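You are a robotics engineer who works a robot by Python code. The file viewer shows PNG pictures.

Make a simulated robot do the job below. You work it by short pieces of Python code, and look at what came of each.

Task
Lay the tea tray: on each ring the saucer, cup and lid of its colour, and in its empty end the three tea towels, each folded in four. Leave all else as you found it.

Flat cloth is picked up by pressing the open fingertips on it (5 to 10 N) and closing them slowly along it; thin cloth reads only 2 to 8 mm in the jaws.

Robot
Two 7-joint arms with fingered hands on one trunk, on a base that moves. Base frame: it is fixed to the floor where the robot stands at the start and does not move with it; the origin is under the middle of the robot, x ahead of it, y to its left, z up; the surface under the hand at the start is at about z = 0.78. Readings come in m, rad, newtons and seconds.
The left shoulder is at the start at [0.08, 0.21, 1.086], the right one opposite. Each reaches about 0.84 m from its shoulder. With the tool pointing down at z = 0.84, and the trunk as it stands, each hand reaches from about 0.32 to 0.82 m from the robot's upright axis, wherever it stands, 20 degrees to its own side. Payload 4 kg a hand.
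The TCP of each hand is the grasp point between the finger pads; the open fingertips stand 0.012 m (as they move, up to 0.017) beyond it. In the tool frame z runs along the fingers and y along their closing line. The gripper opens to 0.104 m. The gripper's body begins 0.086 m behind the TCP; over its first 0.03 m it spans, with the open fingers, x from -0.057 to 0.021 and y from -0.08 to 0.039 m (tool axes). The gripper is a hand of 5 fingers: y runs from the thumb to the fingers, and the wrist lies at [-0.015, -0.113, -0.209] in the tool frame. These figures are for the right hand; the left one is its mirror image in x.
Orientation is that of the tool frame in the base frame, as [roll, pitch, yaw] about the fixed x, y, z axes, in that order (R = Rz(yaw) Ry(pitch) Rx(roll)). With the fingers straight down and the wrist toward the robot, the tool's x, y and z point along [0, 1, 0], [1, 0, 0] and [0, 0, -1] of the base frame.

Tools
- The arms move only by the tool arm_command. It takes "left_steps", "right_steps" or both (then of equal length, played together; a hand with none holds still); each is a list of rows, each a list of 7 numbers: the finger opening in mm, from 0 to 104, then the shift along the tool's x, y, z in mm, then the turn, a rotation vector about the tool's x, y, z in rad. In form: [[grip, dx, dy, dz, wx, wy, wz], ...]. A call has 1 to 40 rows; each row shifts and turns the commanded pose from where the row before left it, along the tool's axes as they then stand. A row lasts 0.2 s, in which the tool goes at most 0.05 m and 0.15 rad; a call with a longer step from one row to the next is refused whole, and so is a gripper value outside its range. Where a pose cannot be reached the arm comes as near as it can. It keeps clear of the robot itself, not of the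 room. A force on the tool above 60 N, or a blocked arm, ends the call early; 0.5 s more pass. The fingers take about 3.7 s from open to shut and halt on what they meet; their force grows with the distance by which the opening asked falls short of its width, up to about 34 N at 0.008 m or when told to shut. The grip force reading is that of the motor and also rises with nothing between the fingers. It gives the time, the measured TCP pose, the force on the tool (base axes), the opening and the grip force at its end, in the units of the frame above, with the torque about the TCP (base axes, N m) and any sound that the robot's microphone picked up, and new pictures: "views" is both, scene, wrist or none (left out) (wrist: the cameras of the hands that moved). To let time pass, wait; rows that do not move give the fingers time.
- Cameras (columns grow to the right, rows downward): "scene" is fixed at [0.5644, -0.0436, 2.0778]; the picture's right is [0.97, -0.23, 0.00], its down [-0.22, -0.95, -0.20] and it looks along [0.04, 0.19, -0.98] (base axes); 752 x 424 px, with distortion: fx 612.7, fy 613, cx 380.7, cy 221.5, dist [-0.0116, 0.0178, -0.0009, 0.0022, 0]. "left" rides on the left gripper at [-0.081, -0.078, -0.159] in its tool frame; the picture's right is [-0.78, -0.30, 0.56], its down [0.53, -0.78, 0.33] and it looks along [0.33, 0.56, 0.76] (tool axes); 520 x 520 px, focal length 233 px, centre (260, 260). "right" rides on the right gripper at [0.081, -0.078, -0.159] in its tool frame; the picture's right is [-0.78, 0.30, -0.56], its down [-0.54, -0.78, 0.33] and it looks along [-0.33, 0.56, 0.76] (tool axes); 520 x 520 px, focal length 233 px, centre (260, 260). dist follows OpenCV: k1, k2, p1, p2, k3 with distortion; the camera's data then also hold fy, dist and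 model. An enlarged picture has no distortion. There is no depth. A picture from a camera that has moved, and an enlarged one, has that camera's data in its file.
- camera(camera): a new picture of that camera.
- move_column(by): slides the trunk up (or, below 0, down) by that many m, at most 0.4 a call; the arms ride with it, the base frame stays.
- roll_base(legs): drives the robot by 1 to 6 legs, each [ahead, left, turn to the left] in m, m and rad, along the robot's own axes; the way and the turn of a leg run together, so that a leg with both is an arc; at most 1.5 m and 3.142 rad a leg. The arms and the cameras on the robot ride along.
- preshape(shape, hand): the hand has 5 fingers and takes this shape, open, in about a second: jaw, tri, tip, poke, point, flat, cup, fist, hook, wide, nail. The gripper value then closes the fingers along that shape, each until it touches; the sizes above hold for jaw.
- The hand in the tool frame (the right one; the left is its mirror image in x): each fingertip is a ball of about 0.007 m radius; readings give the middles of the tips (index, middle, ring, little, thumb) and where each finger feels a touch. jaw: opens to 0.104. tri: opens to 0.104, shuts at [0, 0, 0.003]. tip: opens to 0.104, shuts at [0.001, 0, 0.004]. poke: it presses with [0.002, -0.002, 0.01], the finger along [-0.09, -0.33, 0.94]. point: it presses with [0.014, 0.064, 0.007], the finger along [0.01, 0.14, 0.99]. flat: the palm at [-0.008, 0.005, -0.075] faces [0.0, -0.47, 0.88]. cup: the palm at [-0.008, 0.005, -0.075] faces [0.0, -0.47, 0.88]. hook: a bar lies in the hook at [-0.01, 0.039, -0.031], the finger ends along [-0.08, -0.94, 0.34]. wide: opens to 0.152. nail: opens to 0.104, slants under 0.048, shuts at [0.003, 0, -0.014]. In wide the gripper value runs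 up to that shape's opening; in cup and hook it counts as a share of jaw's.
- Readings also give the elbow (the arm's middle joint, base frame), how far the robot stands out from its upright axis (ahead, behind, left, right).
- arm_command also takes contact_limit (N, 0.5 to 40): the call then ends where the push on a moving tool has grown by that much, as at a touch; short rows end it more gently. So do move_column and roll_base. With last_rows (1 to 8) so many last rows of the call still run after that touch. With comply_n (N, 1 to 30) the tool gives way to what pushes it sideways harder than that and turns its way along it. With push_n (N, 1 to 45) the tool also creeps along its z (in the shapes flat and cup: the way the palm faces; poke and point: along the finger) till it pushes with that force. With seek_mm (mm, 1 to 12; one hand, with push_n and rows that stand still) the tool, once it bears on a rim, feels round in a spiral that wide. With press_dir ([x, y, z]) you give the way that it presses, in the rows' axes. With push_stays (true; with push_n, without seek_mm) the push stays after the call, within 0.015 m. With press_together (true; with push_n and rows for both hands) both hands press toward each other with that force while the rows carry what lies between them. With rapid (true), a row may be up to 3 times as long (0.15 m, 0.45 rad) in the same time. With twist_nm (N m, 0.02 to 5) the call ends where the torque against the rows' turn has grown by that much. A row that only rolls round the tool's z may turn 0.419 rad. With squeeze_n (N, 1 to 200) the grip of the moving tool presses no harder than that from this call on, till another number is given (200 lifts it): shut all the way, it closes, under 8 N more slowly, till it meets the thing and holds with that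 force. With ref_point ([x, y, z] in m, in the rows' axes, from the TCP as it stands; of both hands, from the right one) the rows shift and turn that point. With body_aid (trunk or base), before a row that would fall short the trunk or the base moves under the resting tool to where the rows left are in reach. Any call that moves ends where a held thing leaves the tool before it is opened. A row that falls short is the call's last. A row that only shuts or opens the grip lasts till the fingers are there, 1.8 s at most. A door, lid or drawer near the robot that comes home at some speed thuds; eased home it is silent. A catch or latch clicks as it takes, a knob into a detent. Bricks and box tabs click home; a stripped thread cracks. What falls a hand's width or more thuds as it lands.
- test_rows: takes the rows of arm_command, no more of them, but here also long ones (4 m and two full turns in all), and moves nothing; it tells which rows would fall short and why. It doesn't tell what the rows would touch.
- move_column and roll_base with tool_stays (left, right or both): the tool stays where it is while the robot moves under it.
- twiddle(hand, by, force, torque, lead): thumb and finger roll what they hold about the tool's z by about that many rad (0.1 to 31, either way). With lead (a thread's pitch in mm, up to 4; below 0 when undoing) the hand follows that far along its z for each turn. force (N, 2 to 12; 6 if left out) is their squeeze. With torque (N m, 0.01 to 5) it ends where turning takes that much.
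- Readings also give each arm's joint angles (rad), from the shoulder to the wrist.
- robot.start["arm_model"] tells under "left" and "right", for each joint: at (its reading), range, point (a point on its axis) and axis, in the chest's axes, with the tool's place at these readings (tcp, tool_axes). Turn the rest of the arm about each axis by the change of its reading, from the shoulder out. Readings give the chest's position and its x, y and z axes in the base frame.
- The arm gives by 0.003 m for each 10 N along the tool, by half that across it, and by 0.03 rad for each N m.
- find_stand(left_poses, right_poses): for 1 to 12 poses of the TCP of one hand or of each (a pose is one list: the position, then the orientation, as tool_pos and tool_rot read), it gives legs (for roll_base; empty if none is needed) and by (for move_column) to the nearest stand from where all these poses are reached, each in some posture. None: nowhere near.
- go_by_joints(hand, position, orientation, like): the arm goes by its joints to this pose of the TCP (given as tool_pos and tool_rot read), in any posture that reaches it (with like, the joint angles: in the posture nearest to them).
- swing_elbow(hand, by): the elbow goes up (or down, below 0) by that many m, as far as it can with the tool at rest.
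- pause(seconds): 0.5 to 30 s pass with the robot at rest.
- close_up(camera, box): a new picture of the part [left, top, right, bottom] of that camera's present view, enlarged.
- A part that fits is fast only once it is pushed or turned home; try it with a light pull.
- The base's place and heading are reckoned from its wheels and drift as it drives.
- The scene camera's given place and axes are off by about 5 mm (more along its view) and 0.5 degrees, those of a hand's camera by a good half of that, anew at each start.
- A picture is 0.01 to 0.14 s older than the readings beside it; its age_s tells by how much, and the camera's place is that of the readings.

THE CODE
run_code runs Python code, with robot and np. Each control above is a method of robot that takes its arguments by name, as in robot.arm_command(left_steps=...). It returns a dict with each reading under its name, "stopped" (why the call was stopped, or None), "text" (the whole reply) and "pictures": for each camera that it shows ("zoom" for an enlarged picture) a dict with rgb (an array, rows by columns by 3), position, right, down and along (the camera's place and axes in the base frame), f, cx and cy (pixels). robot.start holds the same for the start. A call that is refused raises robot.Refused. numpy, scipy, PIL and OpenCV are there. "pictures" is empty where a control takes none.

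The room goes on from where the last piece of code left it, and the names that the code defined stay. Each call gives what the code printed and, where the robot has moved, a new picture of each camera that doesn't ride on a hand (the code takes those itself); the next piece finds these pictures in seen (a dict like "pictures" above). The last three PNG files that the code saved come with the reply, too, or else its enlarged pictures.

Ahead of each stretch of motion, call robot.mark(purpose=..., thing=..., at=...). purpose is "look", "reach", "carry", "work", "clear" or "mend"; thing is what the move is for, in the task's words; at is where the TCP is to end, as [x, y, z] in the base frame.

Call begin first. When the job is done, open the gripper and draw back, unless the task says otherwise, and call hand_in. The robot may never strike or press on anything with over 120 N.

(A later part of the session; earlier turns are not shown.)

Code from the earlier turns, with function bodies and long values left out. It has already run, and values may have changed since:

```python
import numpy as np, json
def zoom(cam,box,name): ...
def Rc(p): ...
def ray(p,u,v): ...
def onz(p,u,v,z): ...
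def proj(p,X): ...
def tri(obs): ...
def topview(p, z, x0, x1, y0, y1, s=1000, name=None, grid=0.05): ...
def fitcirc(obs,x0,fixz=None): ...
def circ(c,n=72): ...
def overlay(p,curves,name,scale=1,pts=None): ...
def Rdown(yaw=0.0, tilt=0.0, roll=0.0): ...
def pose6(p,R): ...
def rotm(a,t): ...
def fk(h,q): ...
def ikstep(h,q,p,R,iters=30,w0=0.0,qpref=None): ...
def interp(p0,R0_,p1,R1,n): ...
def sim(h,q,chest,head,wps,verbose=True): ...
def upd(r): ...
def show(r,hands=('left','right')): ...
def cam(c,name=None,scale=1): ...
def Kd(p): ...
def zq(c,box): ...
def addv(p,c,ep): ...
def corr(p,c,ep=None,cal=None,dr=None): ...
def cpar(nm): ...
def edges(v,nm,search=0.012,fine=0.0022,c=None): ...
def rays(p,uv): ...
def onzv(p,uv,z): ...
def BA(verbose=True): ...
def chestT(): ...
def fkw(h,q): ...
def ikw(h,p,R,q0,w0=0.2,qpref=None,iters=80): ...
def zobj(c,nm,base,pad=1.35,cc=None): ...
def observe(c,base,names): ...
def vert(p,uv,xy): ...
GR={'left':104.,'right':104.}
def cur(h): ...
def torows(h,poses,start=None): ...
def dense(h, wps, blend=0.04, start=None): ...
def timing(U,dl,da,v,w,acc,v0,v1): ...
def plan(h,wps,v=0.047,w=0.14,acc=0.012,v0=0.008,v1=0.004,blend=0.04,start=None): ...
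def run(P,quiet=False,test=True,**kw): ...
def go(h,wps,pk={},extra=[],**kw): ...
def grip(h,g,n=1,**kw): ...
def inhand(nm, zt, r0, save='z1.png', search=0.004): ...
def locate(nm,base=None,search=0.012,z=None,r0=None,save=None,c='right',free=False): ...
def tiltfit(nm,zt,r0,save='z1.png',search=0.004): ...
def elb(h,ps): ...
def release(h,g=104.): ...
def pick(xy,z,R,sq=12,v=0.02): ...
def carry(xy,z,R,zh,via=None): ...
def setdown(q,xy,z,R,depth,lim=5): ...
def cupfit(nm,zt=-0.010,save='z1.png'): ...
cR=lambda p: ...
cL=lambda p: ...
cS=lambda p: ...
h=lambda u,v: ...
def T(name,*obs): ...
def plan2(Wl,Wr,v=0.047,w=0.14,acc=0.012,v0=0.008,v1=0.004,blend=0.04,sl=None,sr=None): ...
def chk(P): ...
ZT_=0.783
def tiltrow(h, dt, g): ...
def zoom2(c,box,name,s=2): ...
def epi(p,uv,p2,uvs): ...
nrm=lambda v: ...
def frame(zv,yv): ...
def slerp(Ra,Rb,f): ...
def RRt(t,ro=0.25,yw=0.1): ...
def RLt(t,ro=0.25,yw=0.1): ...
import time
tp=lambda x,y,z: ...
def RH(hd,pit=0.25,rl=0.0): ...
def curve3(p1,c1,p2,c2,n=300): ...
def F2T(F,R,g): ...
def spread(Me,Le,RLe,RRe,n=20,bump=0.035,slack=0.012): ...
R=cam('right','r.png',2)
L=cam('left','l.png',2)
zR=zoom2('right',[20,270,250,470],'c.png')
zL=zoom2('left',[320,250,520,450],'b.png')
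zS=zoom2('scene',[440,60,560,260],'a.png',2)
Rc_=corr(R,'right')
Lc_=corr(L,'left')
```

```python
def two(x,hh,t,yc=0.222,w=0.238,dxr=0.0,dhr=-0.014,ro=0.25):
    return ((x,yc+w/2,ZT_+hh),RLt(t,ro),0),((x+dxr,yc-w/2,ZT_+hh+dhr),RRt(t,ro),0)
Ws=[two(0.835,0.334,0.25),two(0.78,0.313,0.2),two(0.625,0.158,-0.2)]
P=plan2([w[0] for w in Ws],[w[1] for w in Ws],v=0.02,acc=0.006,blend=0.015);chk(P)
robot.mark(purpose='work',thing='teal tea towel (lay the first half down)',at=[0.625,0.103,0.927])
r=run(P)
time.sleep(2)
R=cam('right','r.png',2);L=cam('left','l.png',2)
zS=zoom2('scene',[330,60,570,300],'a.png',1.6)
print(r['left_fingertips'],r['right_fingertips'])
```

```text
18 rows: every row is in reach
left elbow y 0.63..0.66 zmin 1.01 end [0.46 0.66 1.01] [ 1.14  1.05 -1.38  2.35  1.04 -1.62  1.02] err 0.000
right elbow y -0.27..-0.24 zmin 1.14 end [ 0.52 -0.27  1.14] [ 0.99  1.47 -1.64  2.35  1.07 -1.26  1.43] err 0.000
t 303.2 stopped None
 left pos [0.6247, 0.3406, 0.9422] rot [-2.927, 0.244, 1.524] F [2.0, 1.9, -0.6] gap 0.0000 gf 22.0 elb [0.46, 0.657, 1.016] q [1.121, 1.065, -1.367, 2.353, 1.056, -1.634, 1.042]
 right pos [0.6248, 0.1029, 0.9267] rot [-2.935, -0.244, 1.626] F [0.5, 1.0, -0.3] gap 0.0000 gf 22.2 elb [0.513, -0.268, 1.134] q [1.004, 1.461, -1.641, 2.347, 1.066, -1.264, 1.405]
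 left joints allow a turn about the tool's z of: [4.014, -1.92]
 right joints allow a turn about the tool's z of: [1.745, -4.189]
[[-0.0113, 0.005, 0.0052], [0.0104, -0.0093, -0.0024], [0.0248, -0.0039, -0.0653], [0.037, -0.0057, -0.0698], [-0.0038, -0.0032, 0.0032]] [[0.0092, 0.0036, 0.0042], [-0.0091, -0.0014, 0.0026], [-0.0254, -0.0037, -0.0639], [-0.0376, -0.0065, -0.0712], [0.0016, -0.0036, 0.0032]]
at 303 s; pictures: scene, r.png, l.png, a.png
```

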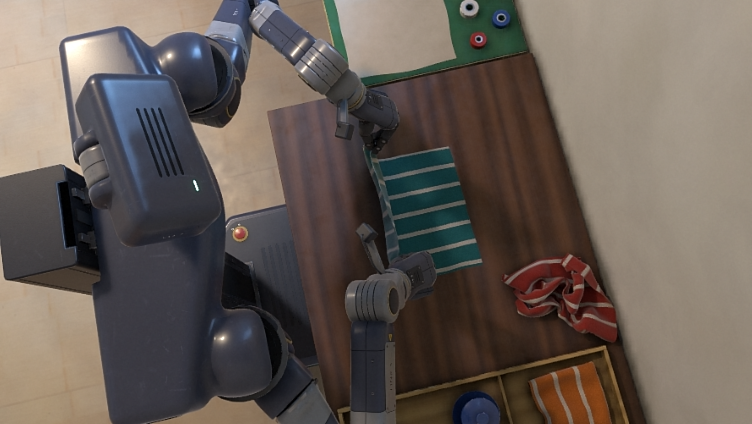

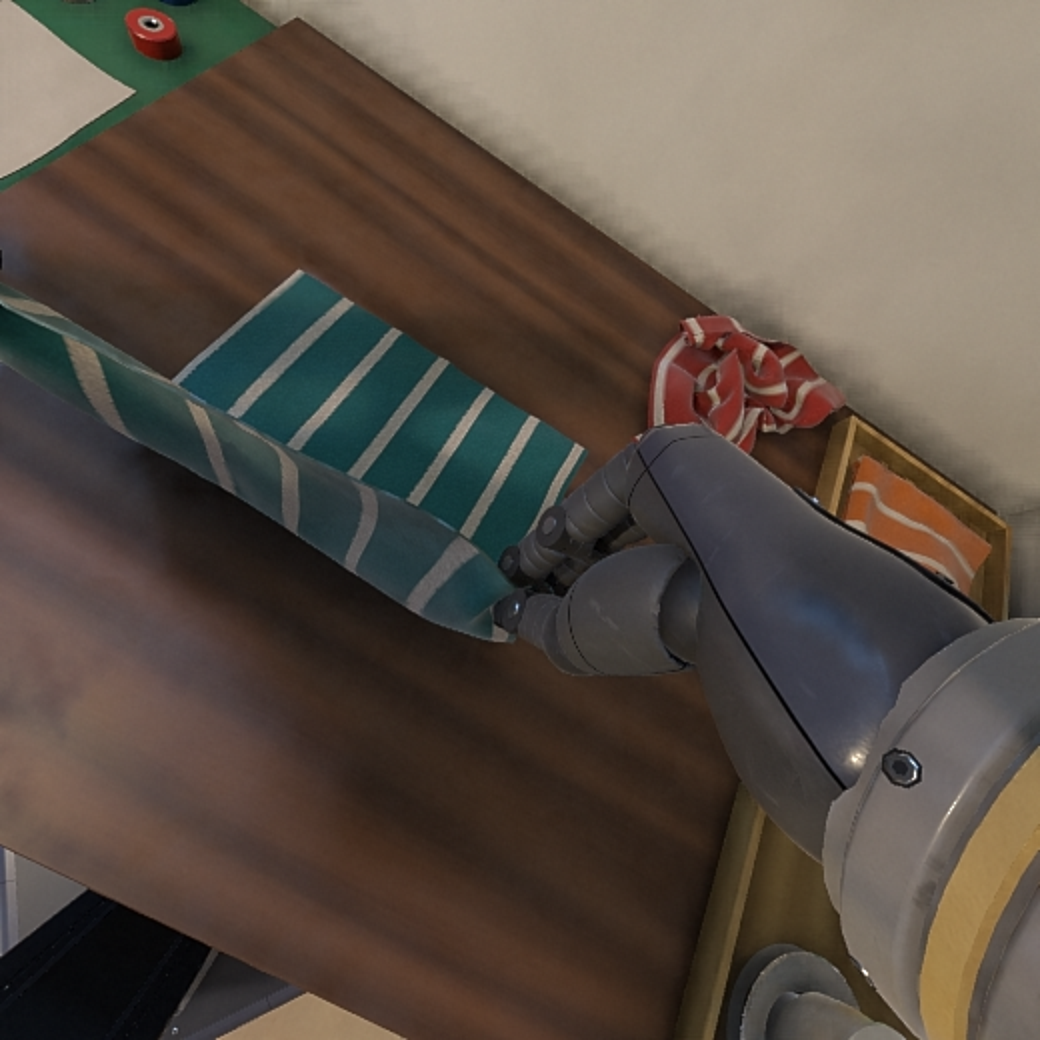

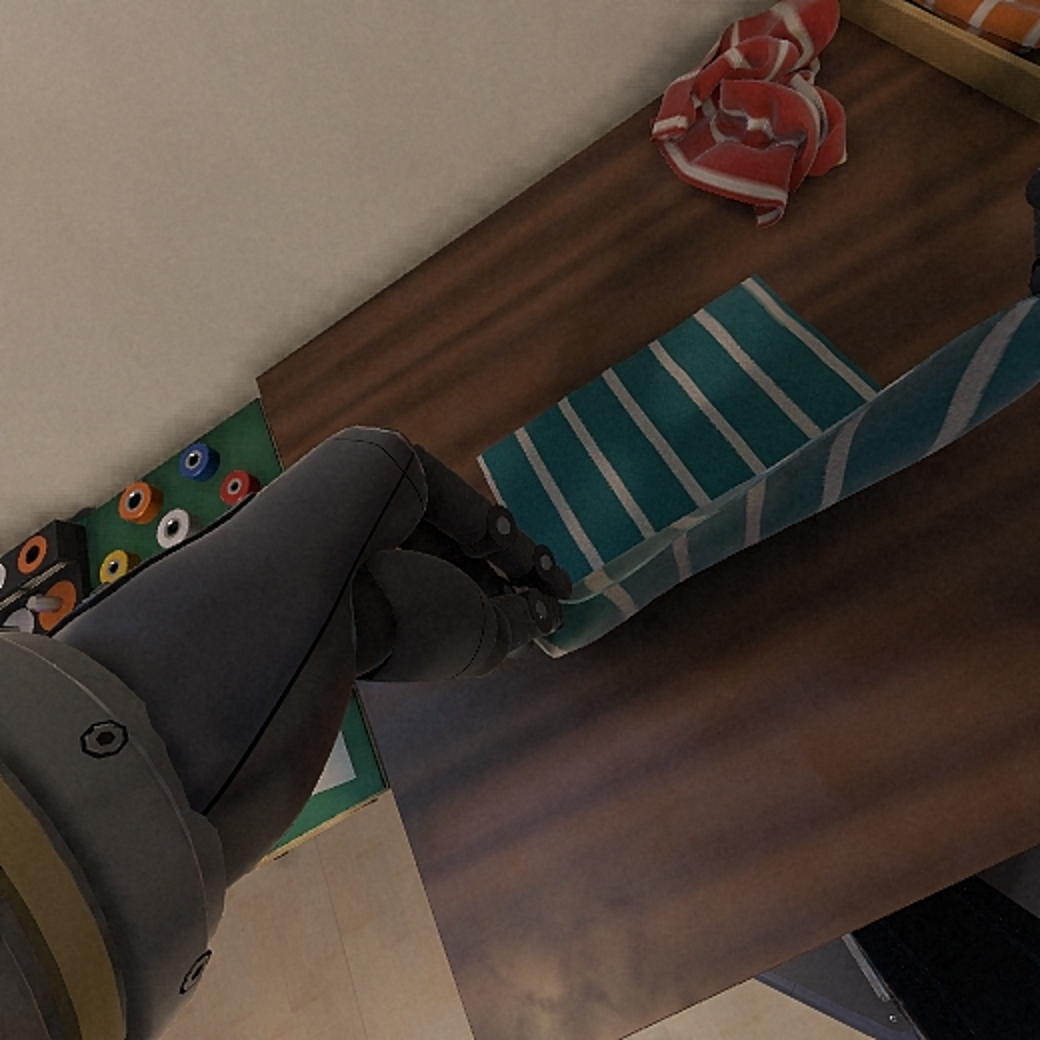

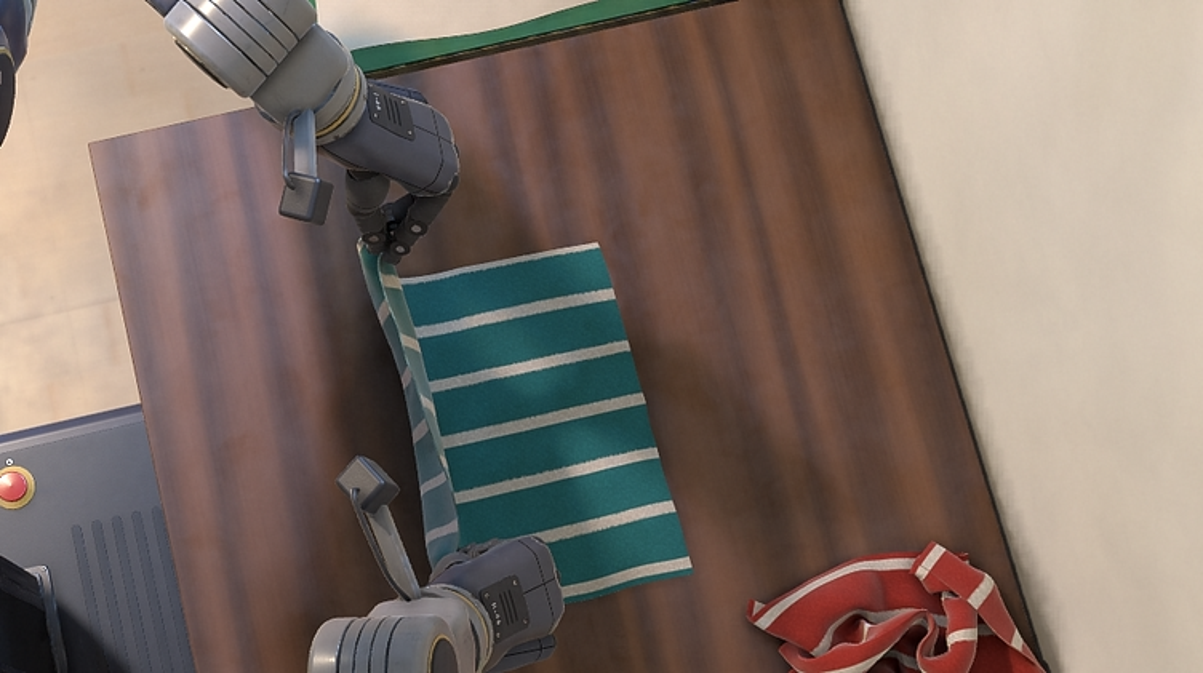

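```python
Rc_=corr(R,'right');Lc_=corr(L,'left');s16=lambda u,v:((u+.5)/1.6-.5,(v+.5)/1.6-.5)
A1=T('A1',(Rc_,h(301,269)),(Lc_,h(477,457)),(zS,s16(598,242)))
B1=T('B1',(Rc_,h(587,449)),(Lc_,h(752,274)),(zS,s16(692,574)))
for pic,uv in ((Rc_,h(301,269)),(Lc_,h(477,457)),(zS,s16(598,242)),(Rc_,h(587,449)),(Lc_,h(752,274)),(zS,s16(692,574))):print(onz(pic,*uv,0.785).round(4))
print('edge A near',onz(zS,*s16(400,278),0.785).round(4),'edge B near',onz(zS,*s16(565,602),0.785).round(4))
zP=zoom2('right',[205,255,305,355],'a.png')
zP2=zoom2('left',[225,255,325,355],'b.png')
```

```text
A1 [0.7987 0.3471 0.7868] [0.0017, 0.001, 0.0011]
B1 [0.8043 0.0786 0.7849] [0.0011, 0.0019, 0.003]
[0.8012 0.3473 0.785 ]
[0.7995 0.3483 0.785 ]
[0.7979 0.3477 0.785 ]
[0.8053 0.0793 0.785 ]
[0.8057 0.0798 0.785 ]
[0.8019 0.0767 0.785 ]
edge A near [0.6394 0.3545 0.785 ] edge B near [0.7032 0.0779 0.785 ]
at 303 s; pictures: a.png, b.png
```

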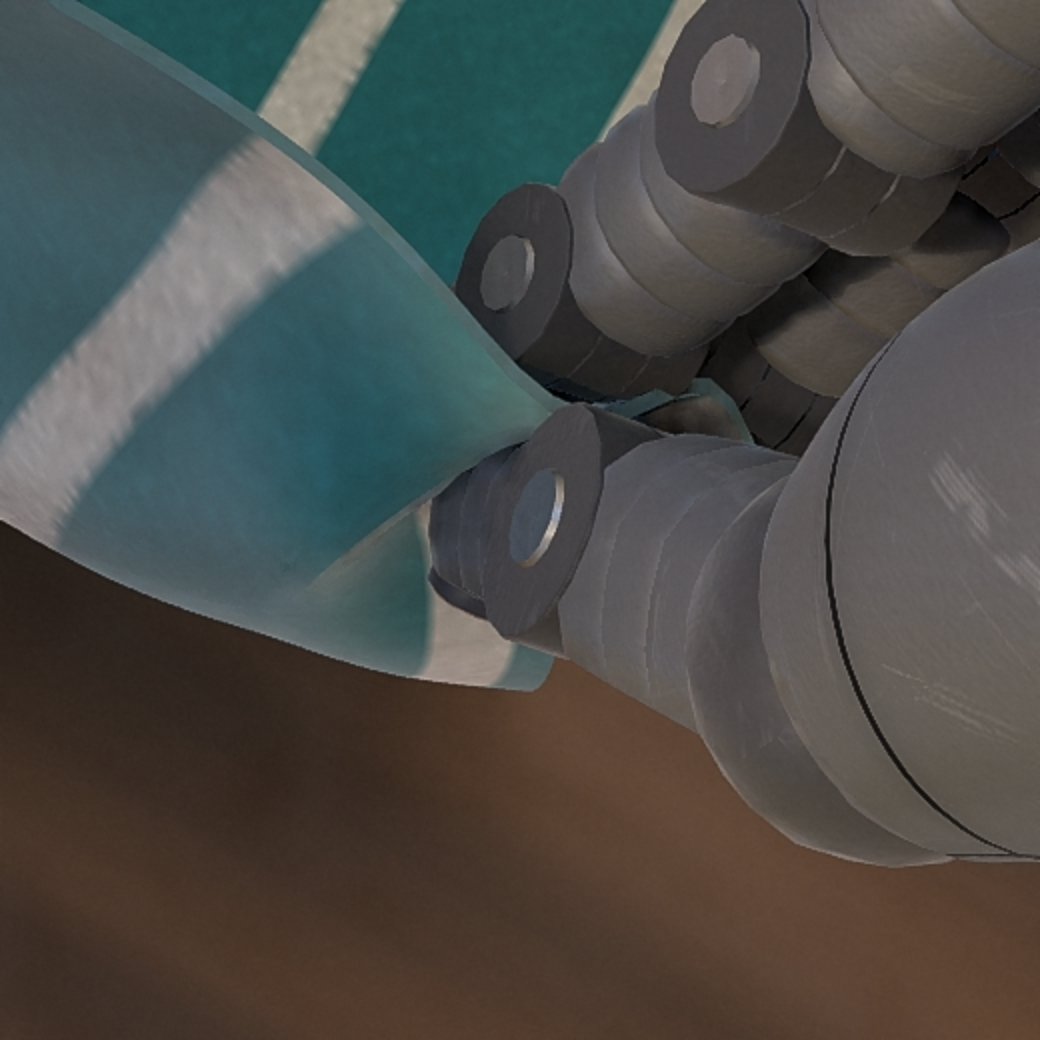

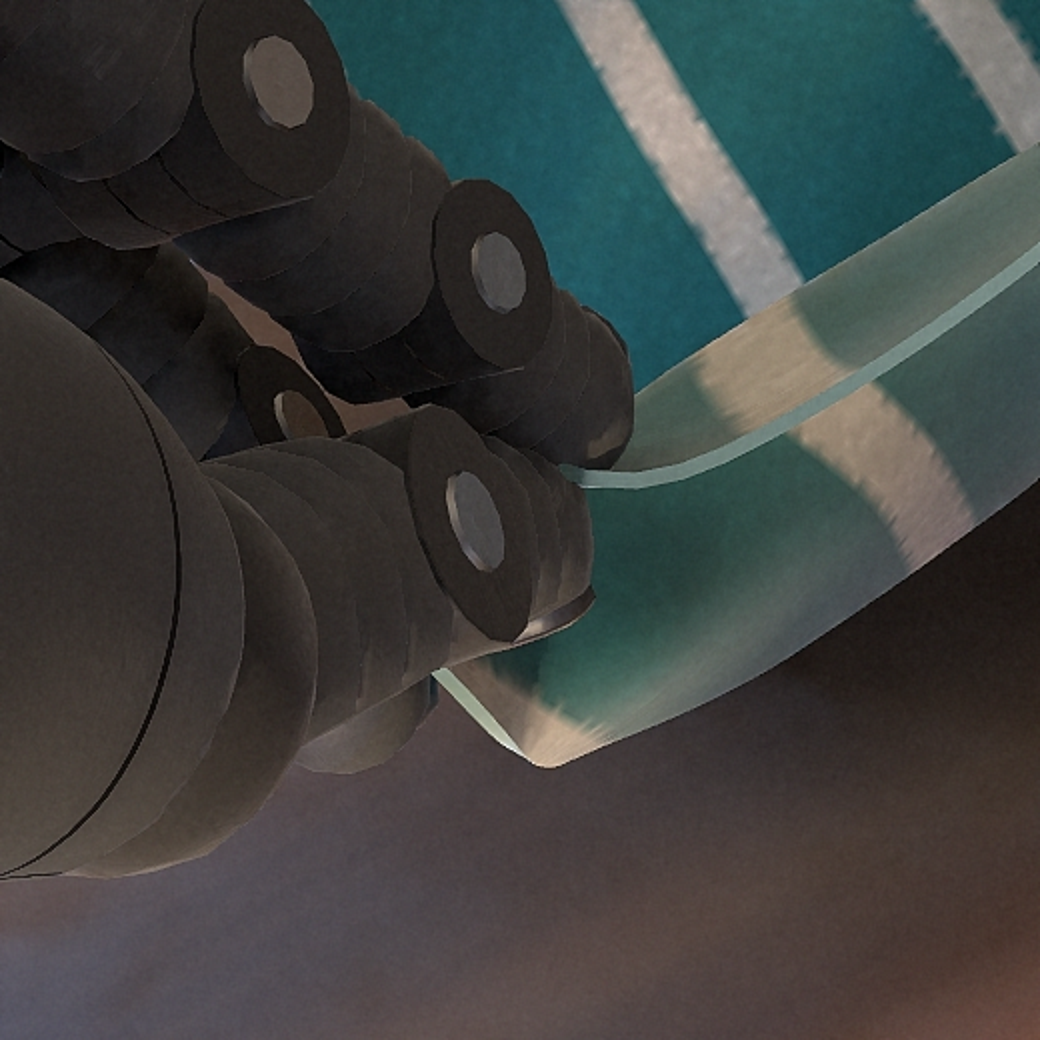

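```python
Ws=[two(0.69,0.120,-0.35,yc=0.220,dxr=-0.003,dhr=-0.011),two(0.752,0.062,-0.52,yc=0.218,dxr=-0.007,dhr=-0.004),two(0.779,0.025,-0.6,yc=0.2175,dxr=-0.0085,dhr=0)]
P=plan2([w[0] for w in Ws],[w[1] for w in Ws],v=0.02,acc=0.006,blend=0.03);chk(P)
robot.mark(purpose='work',thing='teal tea towel (first fold)',at=[0.771,0.0985,0.808])
r=run(P)
time.sleep(2)
R=cam('right','r.png',2);L=cam('left','l.png',2)
zS=zoom2('scene',[350,110,550,300],'a.png',2)
```

```text
12 rows: every row is in reach
left elbow y 0.58..0.65 zmin 1.02 end [0.57 0.58 1.02] [ 0.63  1.07 -1.38  1.28  1.19 -1.45  0.63] err 0.000
right elbow y -0.27..-0.19 zmin 1.09 end [ 0.6  -0.19  1.09] [ 0.6   1.3  -1.7   1.32  1.46 -1.22  0.79] err 0.000
t 306.2 stopped None
 left pos [0.7791, 0.3356, 0.8076] rot [-2.531, 0.21, 1.615] F [1.6, 1.7, 0.0] gap 0.0000 gf 21.9 elb [0.564, 0.5851, 1.019] q [0.632, 1.07, -1.384, 1.3, 1.183, -1.442, 0.646]
 right pos [0.7702, 0.0982, 0.8087] rot [-2.529, -0.211, 1.527] F [-1.1, 1.4, 0.0] gap 0.0000 gf 21.5 elb [0.594, -0.188, 1.089] q [0.614, 1.3, -1.703, 1.344, 1.457, -1.21, 0.787]
 left joints allow a turn about the tool's z of: [1.571, -1.745]
 right joints allow a turn about the tool's z of: [1.745, -1.745]
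at 306 s; pictures: scene, r.png, l.png, a.png
```

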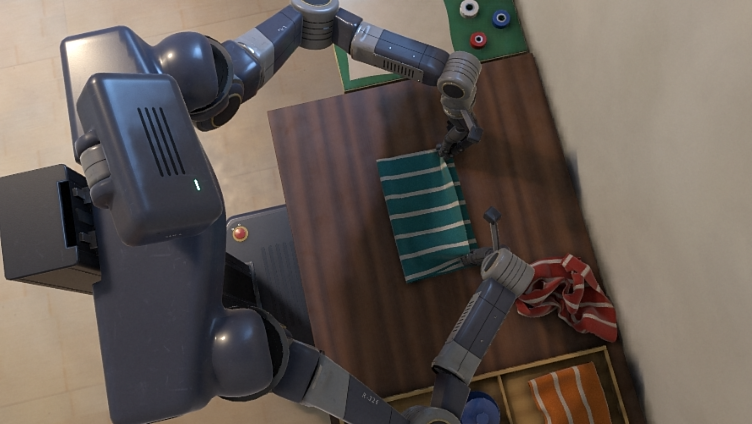

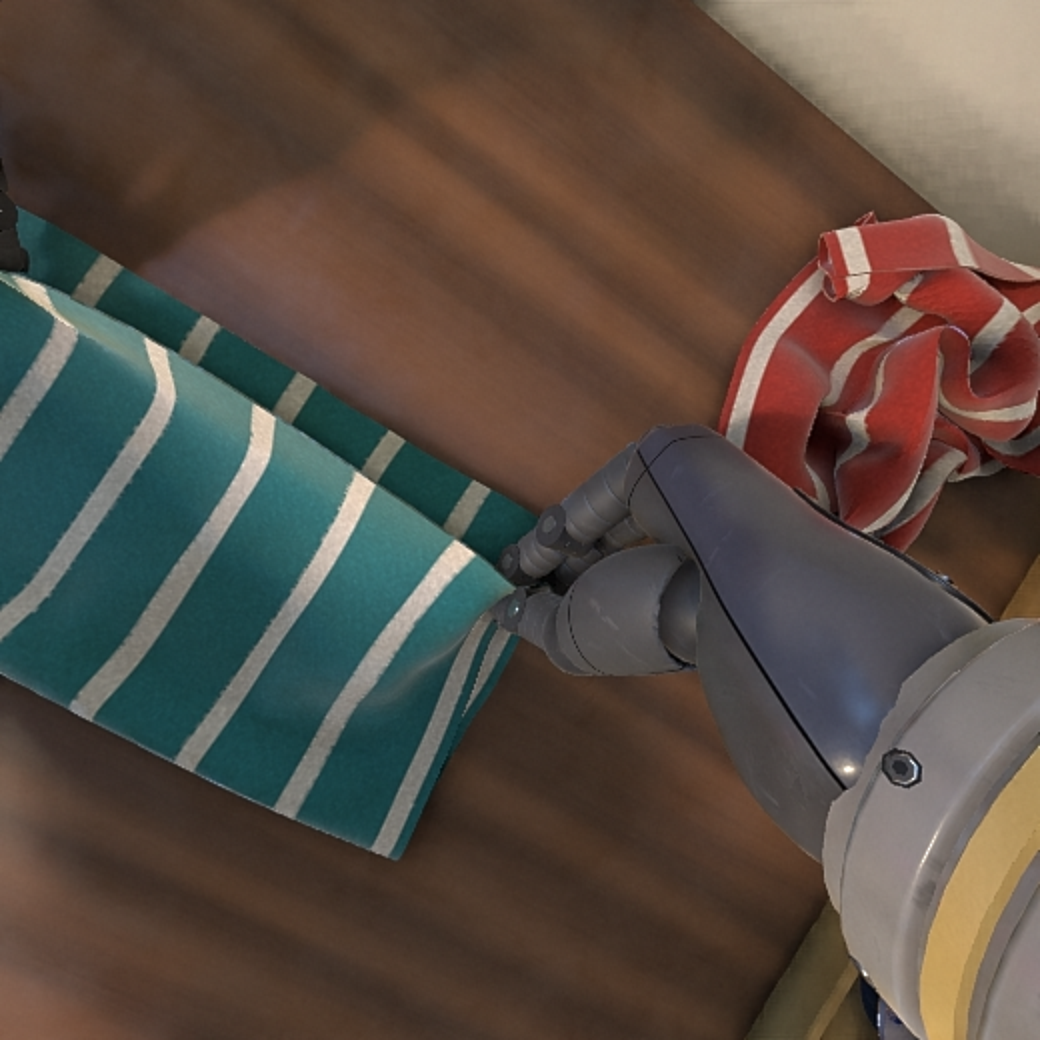

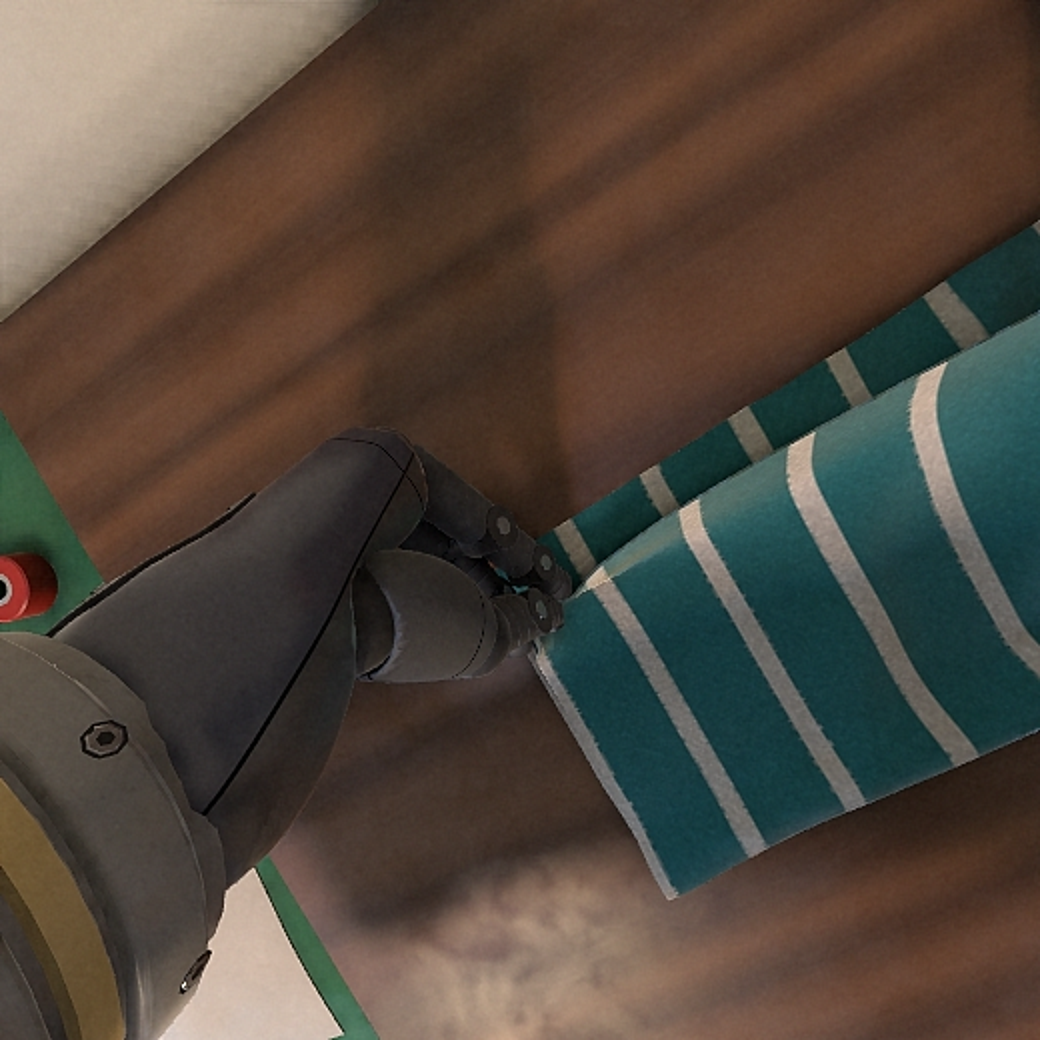

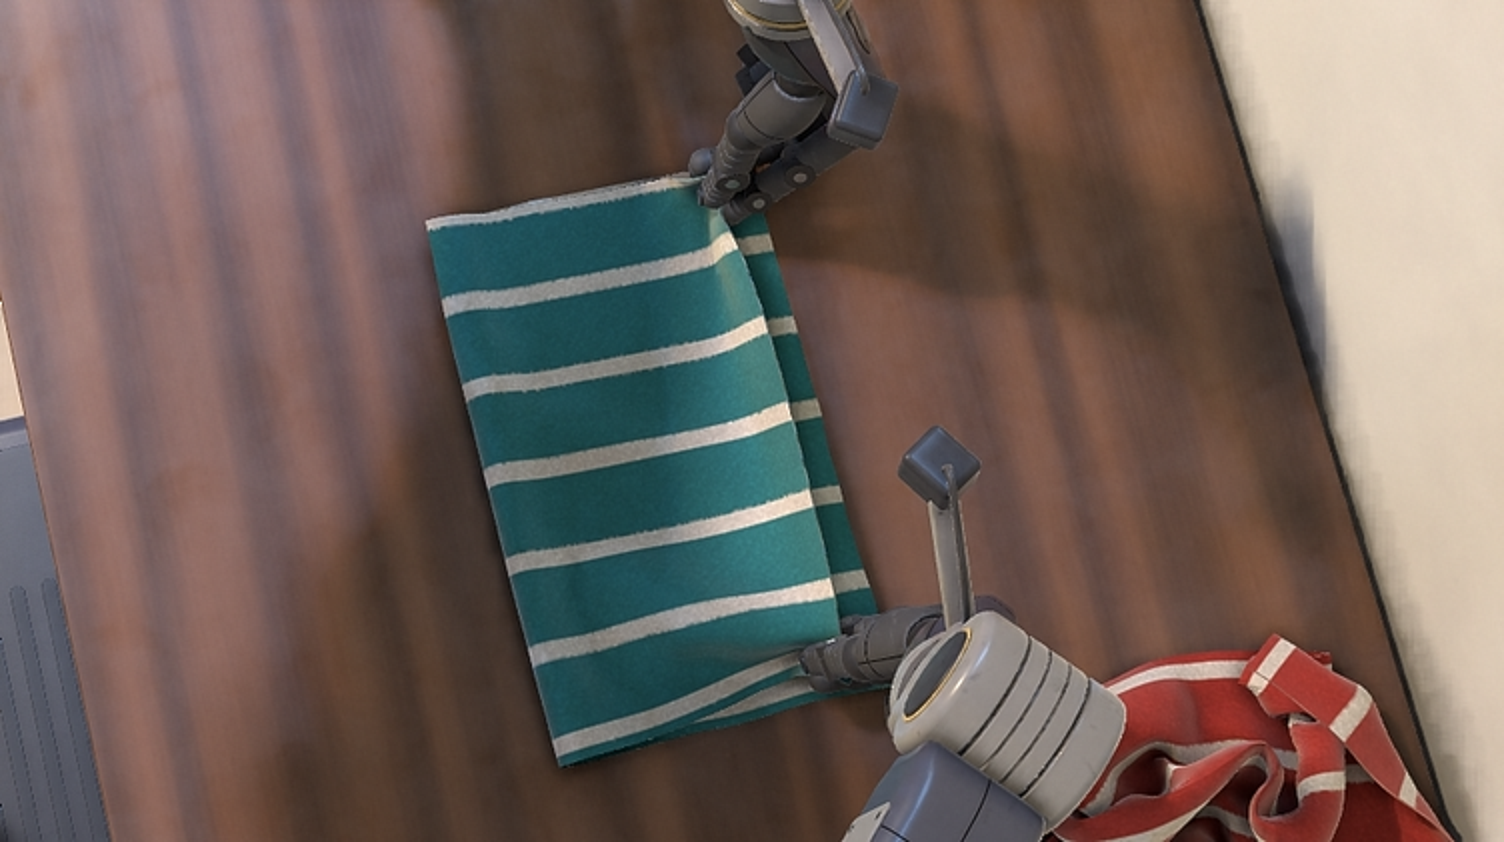

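```python
Rc_=corr(R,'right');Lc_=corr(L,'left')
FL=T('fold L',(Lc_,h(672,898)),(zS,h(427,219)));FR=T('fold R',(Rc_,h(398,860)),(zS,h(560,767)))
for nm,u1,u2 in (('s1',(442,304),(770,241)),('s2',(463,390),(794,324)),('s3',(485,477),(819,407)),('s4',(508,565),(840,492)),('s5',(531,656),(866,578))):
    a_=onz(zS,*h(*u1),0.789);b_=onz(zS,*h(*u2),0.785);print(nm,a_.round(4),b_.round(4),np.linalg.norm(a_-b_).round(4))
for nm,a_,b_,c_ in (('s2',(155,340),(690,503),(764,323)),('s3',(263,409),(801,438),(787,411)),('s4',(366,478),(931,367),(810,499))):T(nm,(Rc_,h(*a_)),(Lc_,h(*b_)),(zS,h(*c_)))
T('s5',(Rc_,h(464,546)),(zS,h(830,588)))
```

```text
fold L [0.6358 0.3527 0.79  ] [0.0004, 0.0004]
fold R [0.6371 0.0737 0.7866] [0.0013, 0.0013]
s1 [0.6333 0.3093 0.789 ] [0.7991 0.3049 0.785 ] 0.1659
s2 [0.6334 0.2646 0.789 ] [0.7999 0.261  0.785 ] 0.1666
s3 [0.6339 0.2198 0.789 ] [0.8013 0.2175 0.785 ] 0.1674
s4 [0.6348 0.1751 0.789 ] [0.8005 0.1741 0.785 ] 0.1657
s5 [0.6353 0.1295 0.789 ] [0.8019 0.1303 0.785 ] 0.1666
s2 [0.7843 0.2597 0.8072] [0.0018, 0.0011, 0.0025]
s3 [0.7839 0.2146 0.8096] [0.0016, 0.0016, 0.0026]
s4 [0.7826 0.1693 0.8142] [0.001, 0.0018, 0.0022]
s5 [0.7797 0.1254 0.811 ] [0.0007, 0.0007]
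at 306 s; pictures: none, as the robot has not moved
```

```python
robot.mark(purpose='clear',thing='teal tea towel',at=[0.80,0.11,0.87])
pl,Rl=cur('left');pr,Rr=cur('right');d=np.array([0.002,0.003,-0.002])
P={'left':[(pl+d*f,Rl,g) for f,g in ((0.5,0),(1,12),(1,22),(1,22),(1,22))],'right':[(pr+d*f,Rr,g) for f,g in ((0.5,0),(1,12),(1,22),(1,22),(1,22))]}
GR['left']=GR['right']=22
Q=plan2([(pl+d+[0.03,0.012,0.004],Rl,22),(pl+d+[0.05,0.04,0.06],slerp(Rl,RLt(0),0.4),22)],[(pr+d+[0.033,0.0,0.008],Rr,22),(pr+d+[0.035,0.012,0.07],slerp(Rr,RRt(0),0.5),26)],v=0.016,acc=0.005,v0=0.005,v1=0.008,blend=0.012,sl=(pl+d,Rl),sr=(pr+d,Rr))
GR['left']=GR['right']=0
P={k:P[k]+Q[k] for k in P};chk(P)
r=run(P)
time.sleep(2)
R=cam('right','r.png',2);L=cam('left','l.png',2)
zS=zoom2('scene',[350,110,550,300],'a.png',2)
```

```text
13 rows: every row is in reach
left elbow y 0.58..0.61 zmin 1.02 end [0.55 0.61 1.04] [ 0.74  1.15 -1.31  1.36  1.16 -1.36  0.54] err 0.000
right elbow y -0.20..-0.17 zmin 1.09 end [ 0.59 -0.2   1.12] [ 0.66  1.42 -1.65  1.54  1.3  -1.09  0.95] err 0.000
t 309.9 stopped None
 left pos [0.8315, 0.3787, 0.8663] rot [-2.773, 0.234, 1.555] F [0.8, 1.7, -1.4] gap 0.0237 gf 0.1 elb [0.553, 0.613, 1.039] q [0.738, 1.155, -1.304, 1.367, 1.164, -1.367, 0.545]
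 right pos [0.8075, 0.1135, 0.8767] rot [-2.833, -0.235, 1.589] F [0.2, 0.6, -0.7] gap 0.0261 gf 0.1 elb [0.591, -0.204, 1.122] q [0.665, 1.422, -1.644, 1.548, 1.292, -1.103, 0.958]
 left joints allow a turn about the tool's z of: [1.571, -1.92]
 right joints allow a turn about the tool's z of: [2.094, -2.094]
at 310 s; pictures: scene, r.png, l.png, a.png
```

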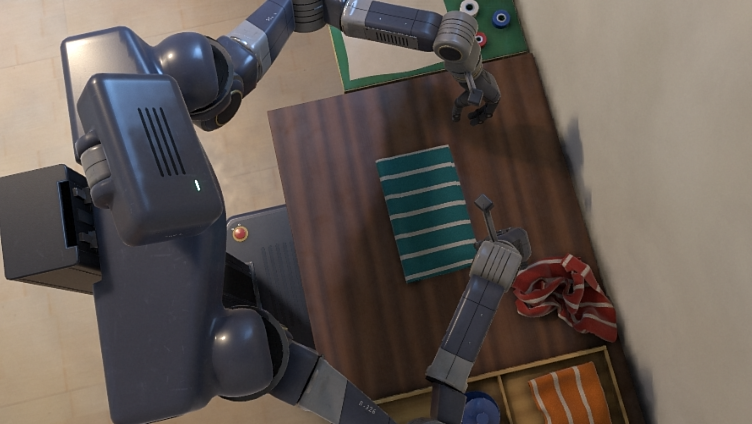

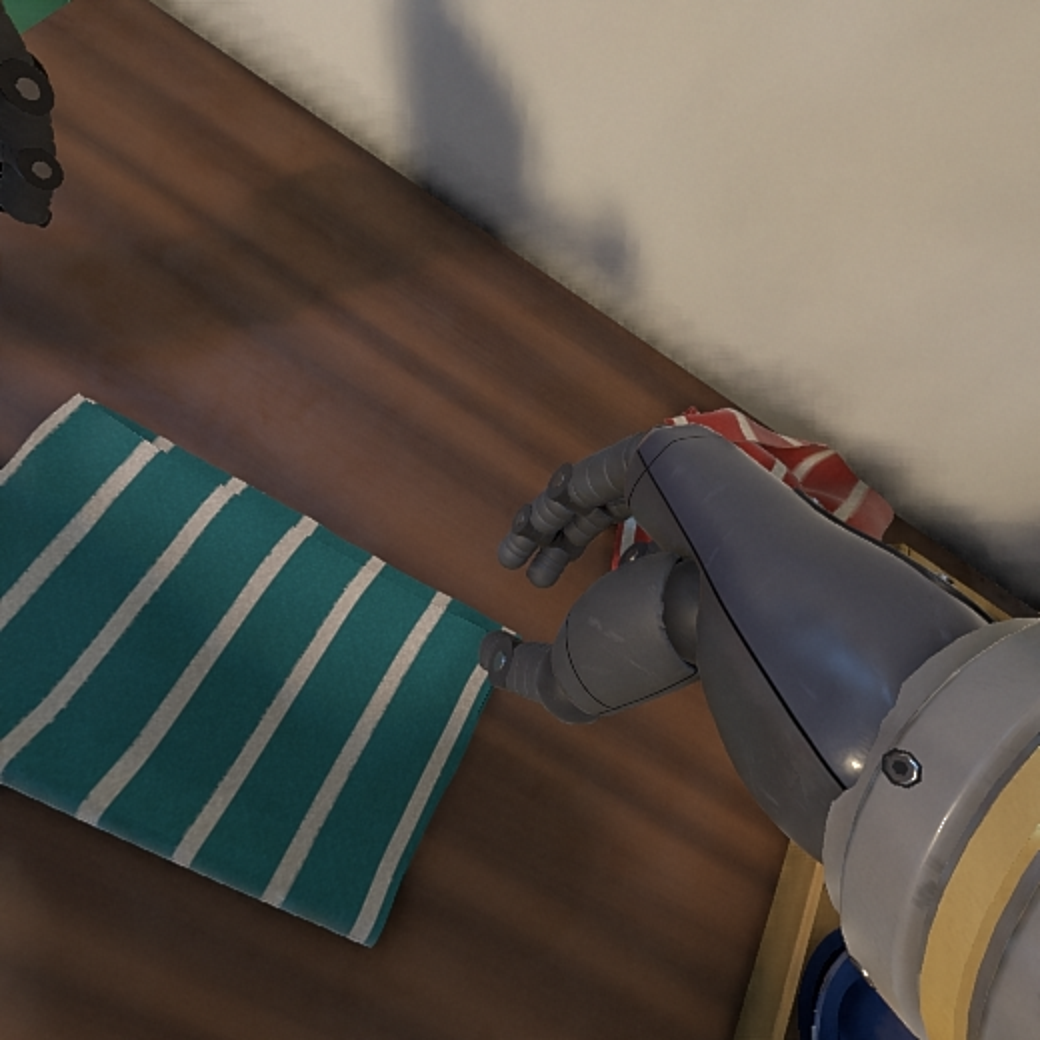

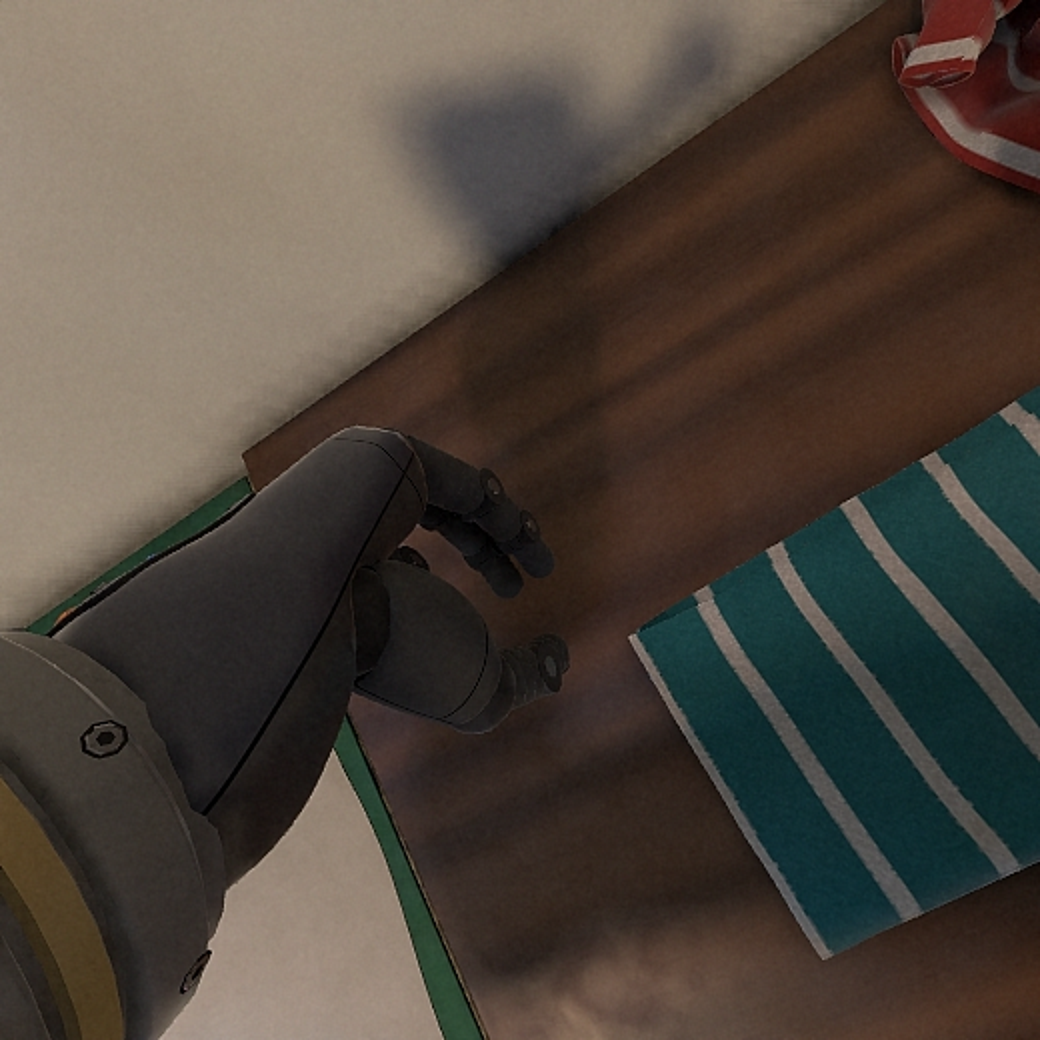

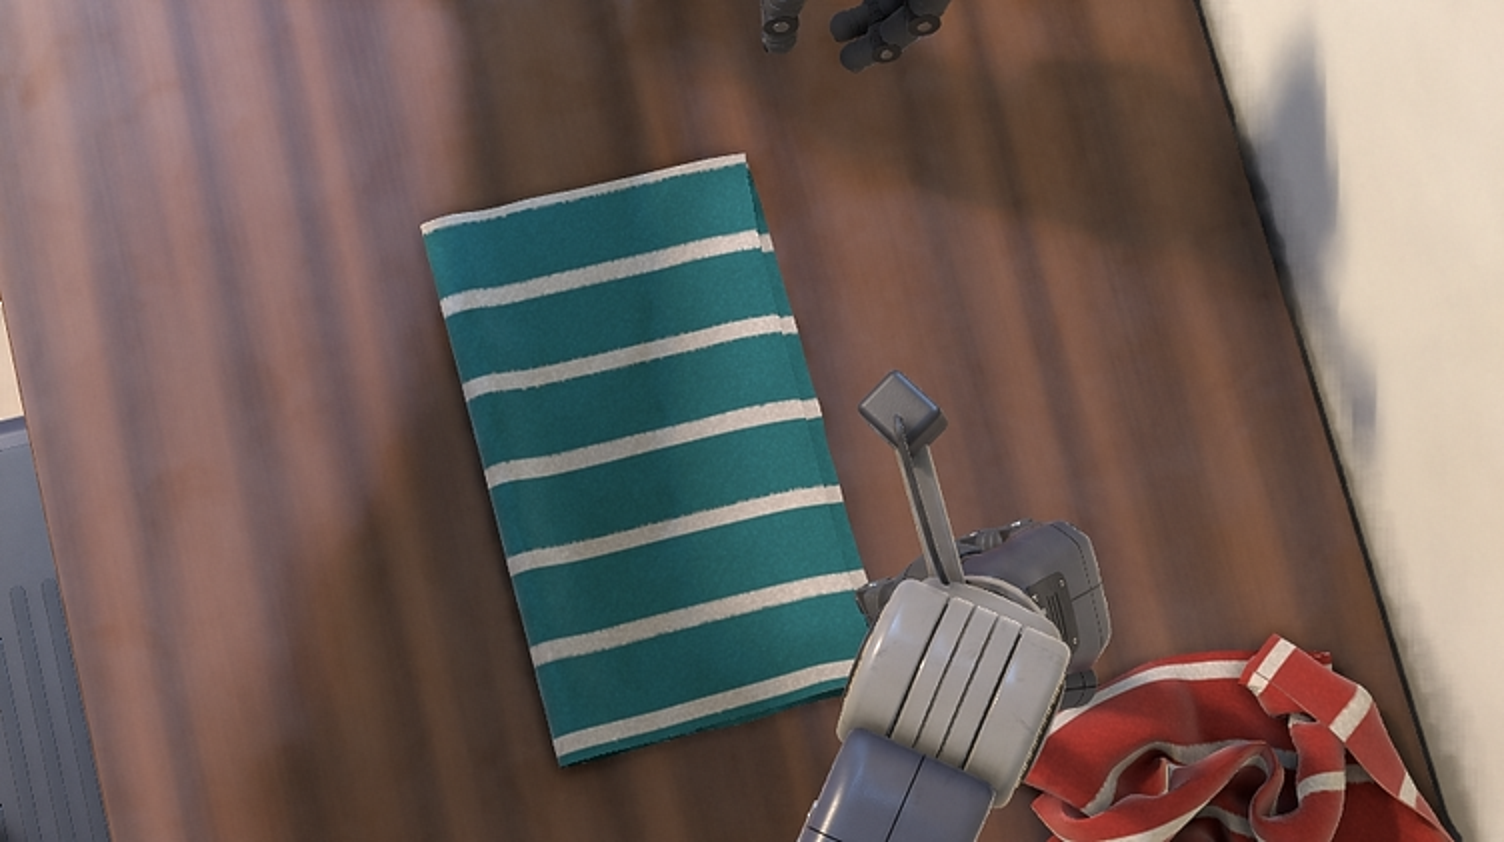

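```python
cs=np.array([onz(zS,*h(*q),0.787) for q in ((420,225),(745,153),(560,767))]);print(cs.round(4))
m3=(onz(zS,*h(485,477),0.787)+onz(zS,*h(819,407),0.787))/2;print('s3 middle',m3.round(4))
eA=onz(zS,*h(585,188),0.787);eB=onz(zS,*h(725,727),0.786);print(eA.round(4),eB.round(4),(eA+eB)/2)
Rc_=corr(R,'right');Lc_=corr(L,'left')
print('hand cams: A',onz(Lc_,*h(725,792),0.788).round(4),'B',onz(Rc_,*h(432,808),0.786).round(4),'s3',onz(Lc_,*h(945,640),0.788).round(4),onz(Rc_,*h(205,662),0.788).round(4))
print('far',onz(Lc_,*h(850,498),0.786).round(4),'near',onz(Rc_,*h(86,821),0.789).round(4))
```

```text
[[0.6319 0.3519 0.787 ]
 [0.798  0.3514 0.787 ]
 [0.6365 0.0748 0.787 ]]
s3 middle [0.7175 0.2187 0.787 ]
[0.7161 0.3518 0.787 ] [0.7177 0.0756 0.786 ] [0.71690336 0.21372962 0.7865    ]
hand cams: A [0.7125 0.3518 0.788 ] B [0.7033 0.0792 0.786 ] s3 [0.7266 0.225  0.788 ] [0.7155 0.2189 0.788 ]
far [0.804  0.2173 0.786 ] near [0.6368 0.22   0.789 ]
at 310 s; pictures: none, as the robot has not moved
```

```python
Rm=Rdown(1.555,0.02);C=np.array([0.7195,0.2177,0.7985])
robot.mark(purpose='reach',thing='teal tea towel (middle, for the second fold)',at=C.round(3).tolist())
p,R0=cur('right')
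P={'right':plan('right',[(C+[0.005,-0.005,0.045],slerp(R0,Rm,0.93),54),(C,Rm,56)],w=0.13,v1=0.003,blend=0.03)};chk(P)
r=run(P)
r=upd(robot.arm_command(right_steps=[[56,0,0,0,0,0,0]]*6,push_n=9,squeeze_n=22));show(r,['right']);print(r['right_fingertips'],r.get('right_touch'))
R=cam('right','r.png',2);L=cam('left','l.png',2)
```

```text
16 rows: every row is in reach
right elbow y -0.20..-0.17 zmin 1.05 end [ 0.6  -0.17  1.05] [ 0.54  1.16 -1.72  1.5   1.58 -0.85 -0.71] err 0.000
t 313.5 stopped None
 right pos [0.7198, 0.2169, 0.7987] rot [3.119, 0.002, 3.128] F [0.7, 0.3, 0.3] gap 0.0546 gf 0.0 elb [0.593, -0.166, 1.047] q [0.553, 1.155, -1.721, 1.515, 1.578, -0.855, -0.714]
 right joints allow a turn about the tool's z of: [2.269, -2.443]
t 315.2 stopped None
 right pos [0.7197, 0.2182, 0.7928] rot [3.126, 0.004, 3.126] F [0.2, 0.0, 9.4] gap 0.0558 gf 0.1 elb [0.594, -0.164, 1.044] q [0.543, 1.145, -1.726, 1.501, 1.564, -0.85, -0.712]
 left_mean force: [1.12, 2.72, -0.89]
 right_mean force: [0.39, 0.38, 7.08]
 right joints allow a turn about the tool's z of: [3.316, -2.443]
[[0.0089, 0.0355, 0.0039], [-0.0076, 0.0343, 0.0037], [-0.0249, -0.0068, -0.0552], [-0.0359, -0.0089, -0.0625], [-0.0004, -0.0361, 0.0027]] None
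at 315 s; pictures: scene, r.png, l.png
```

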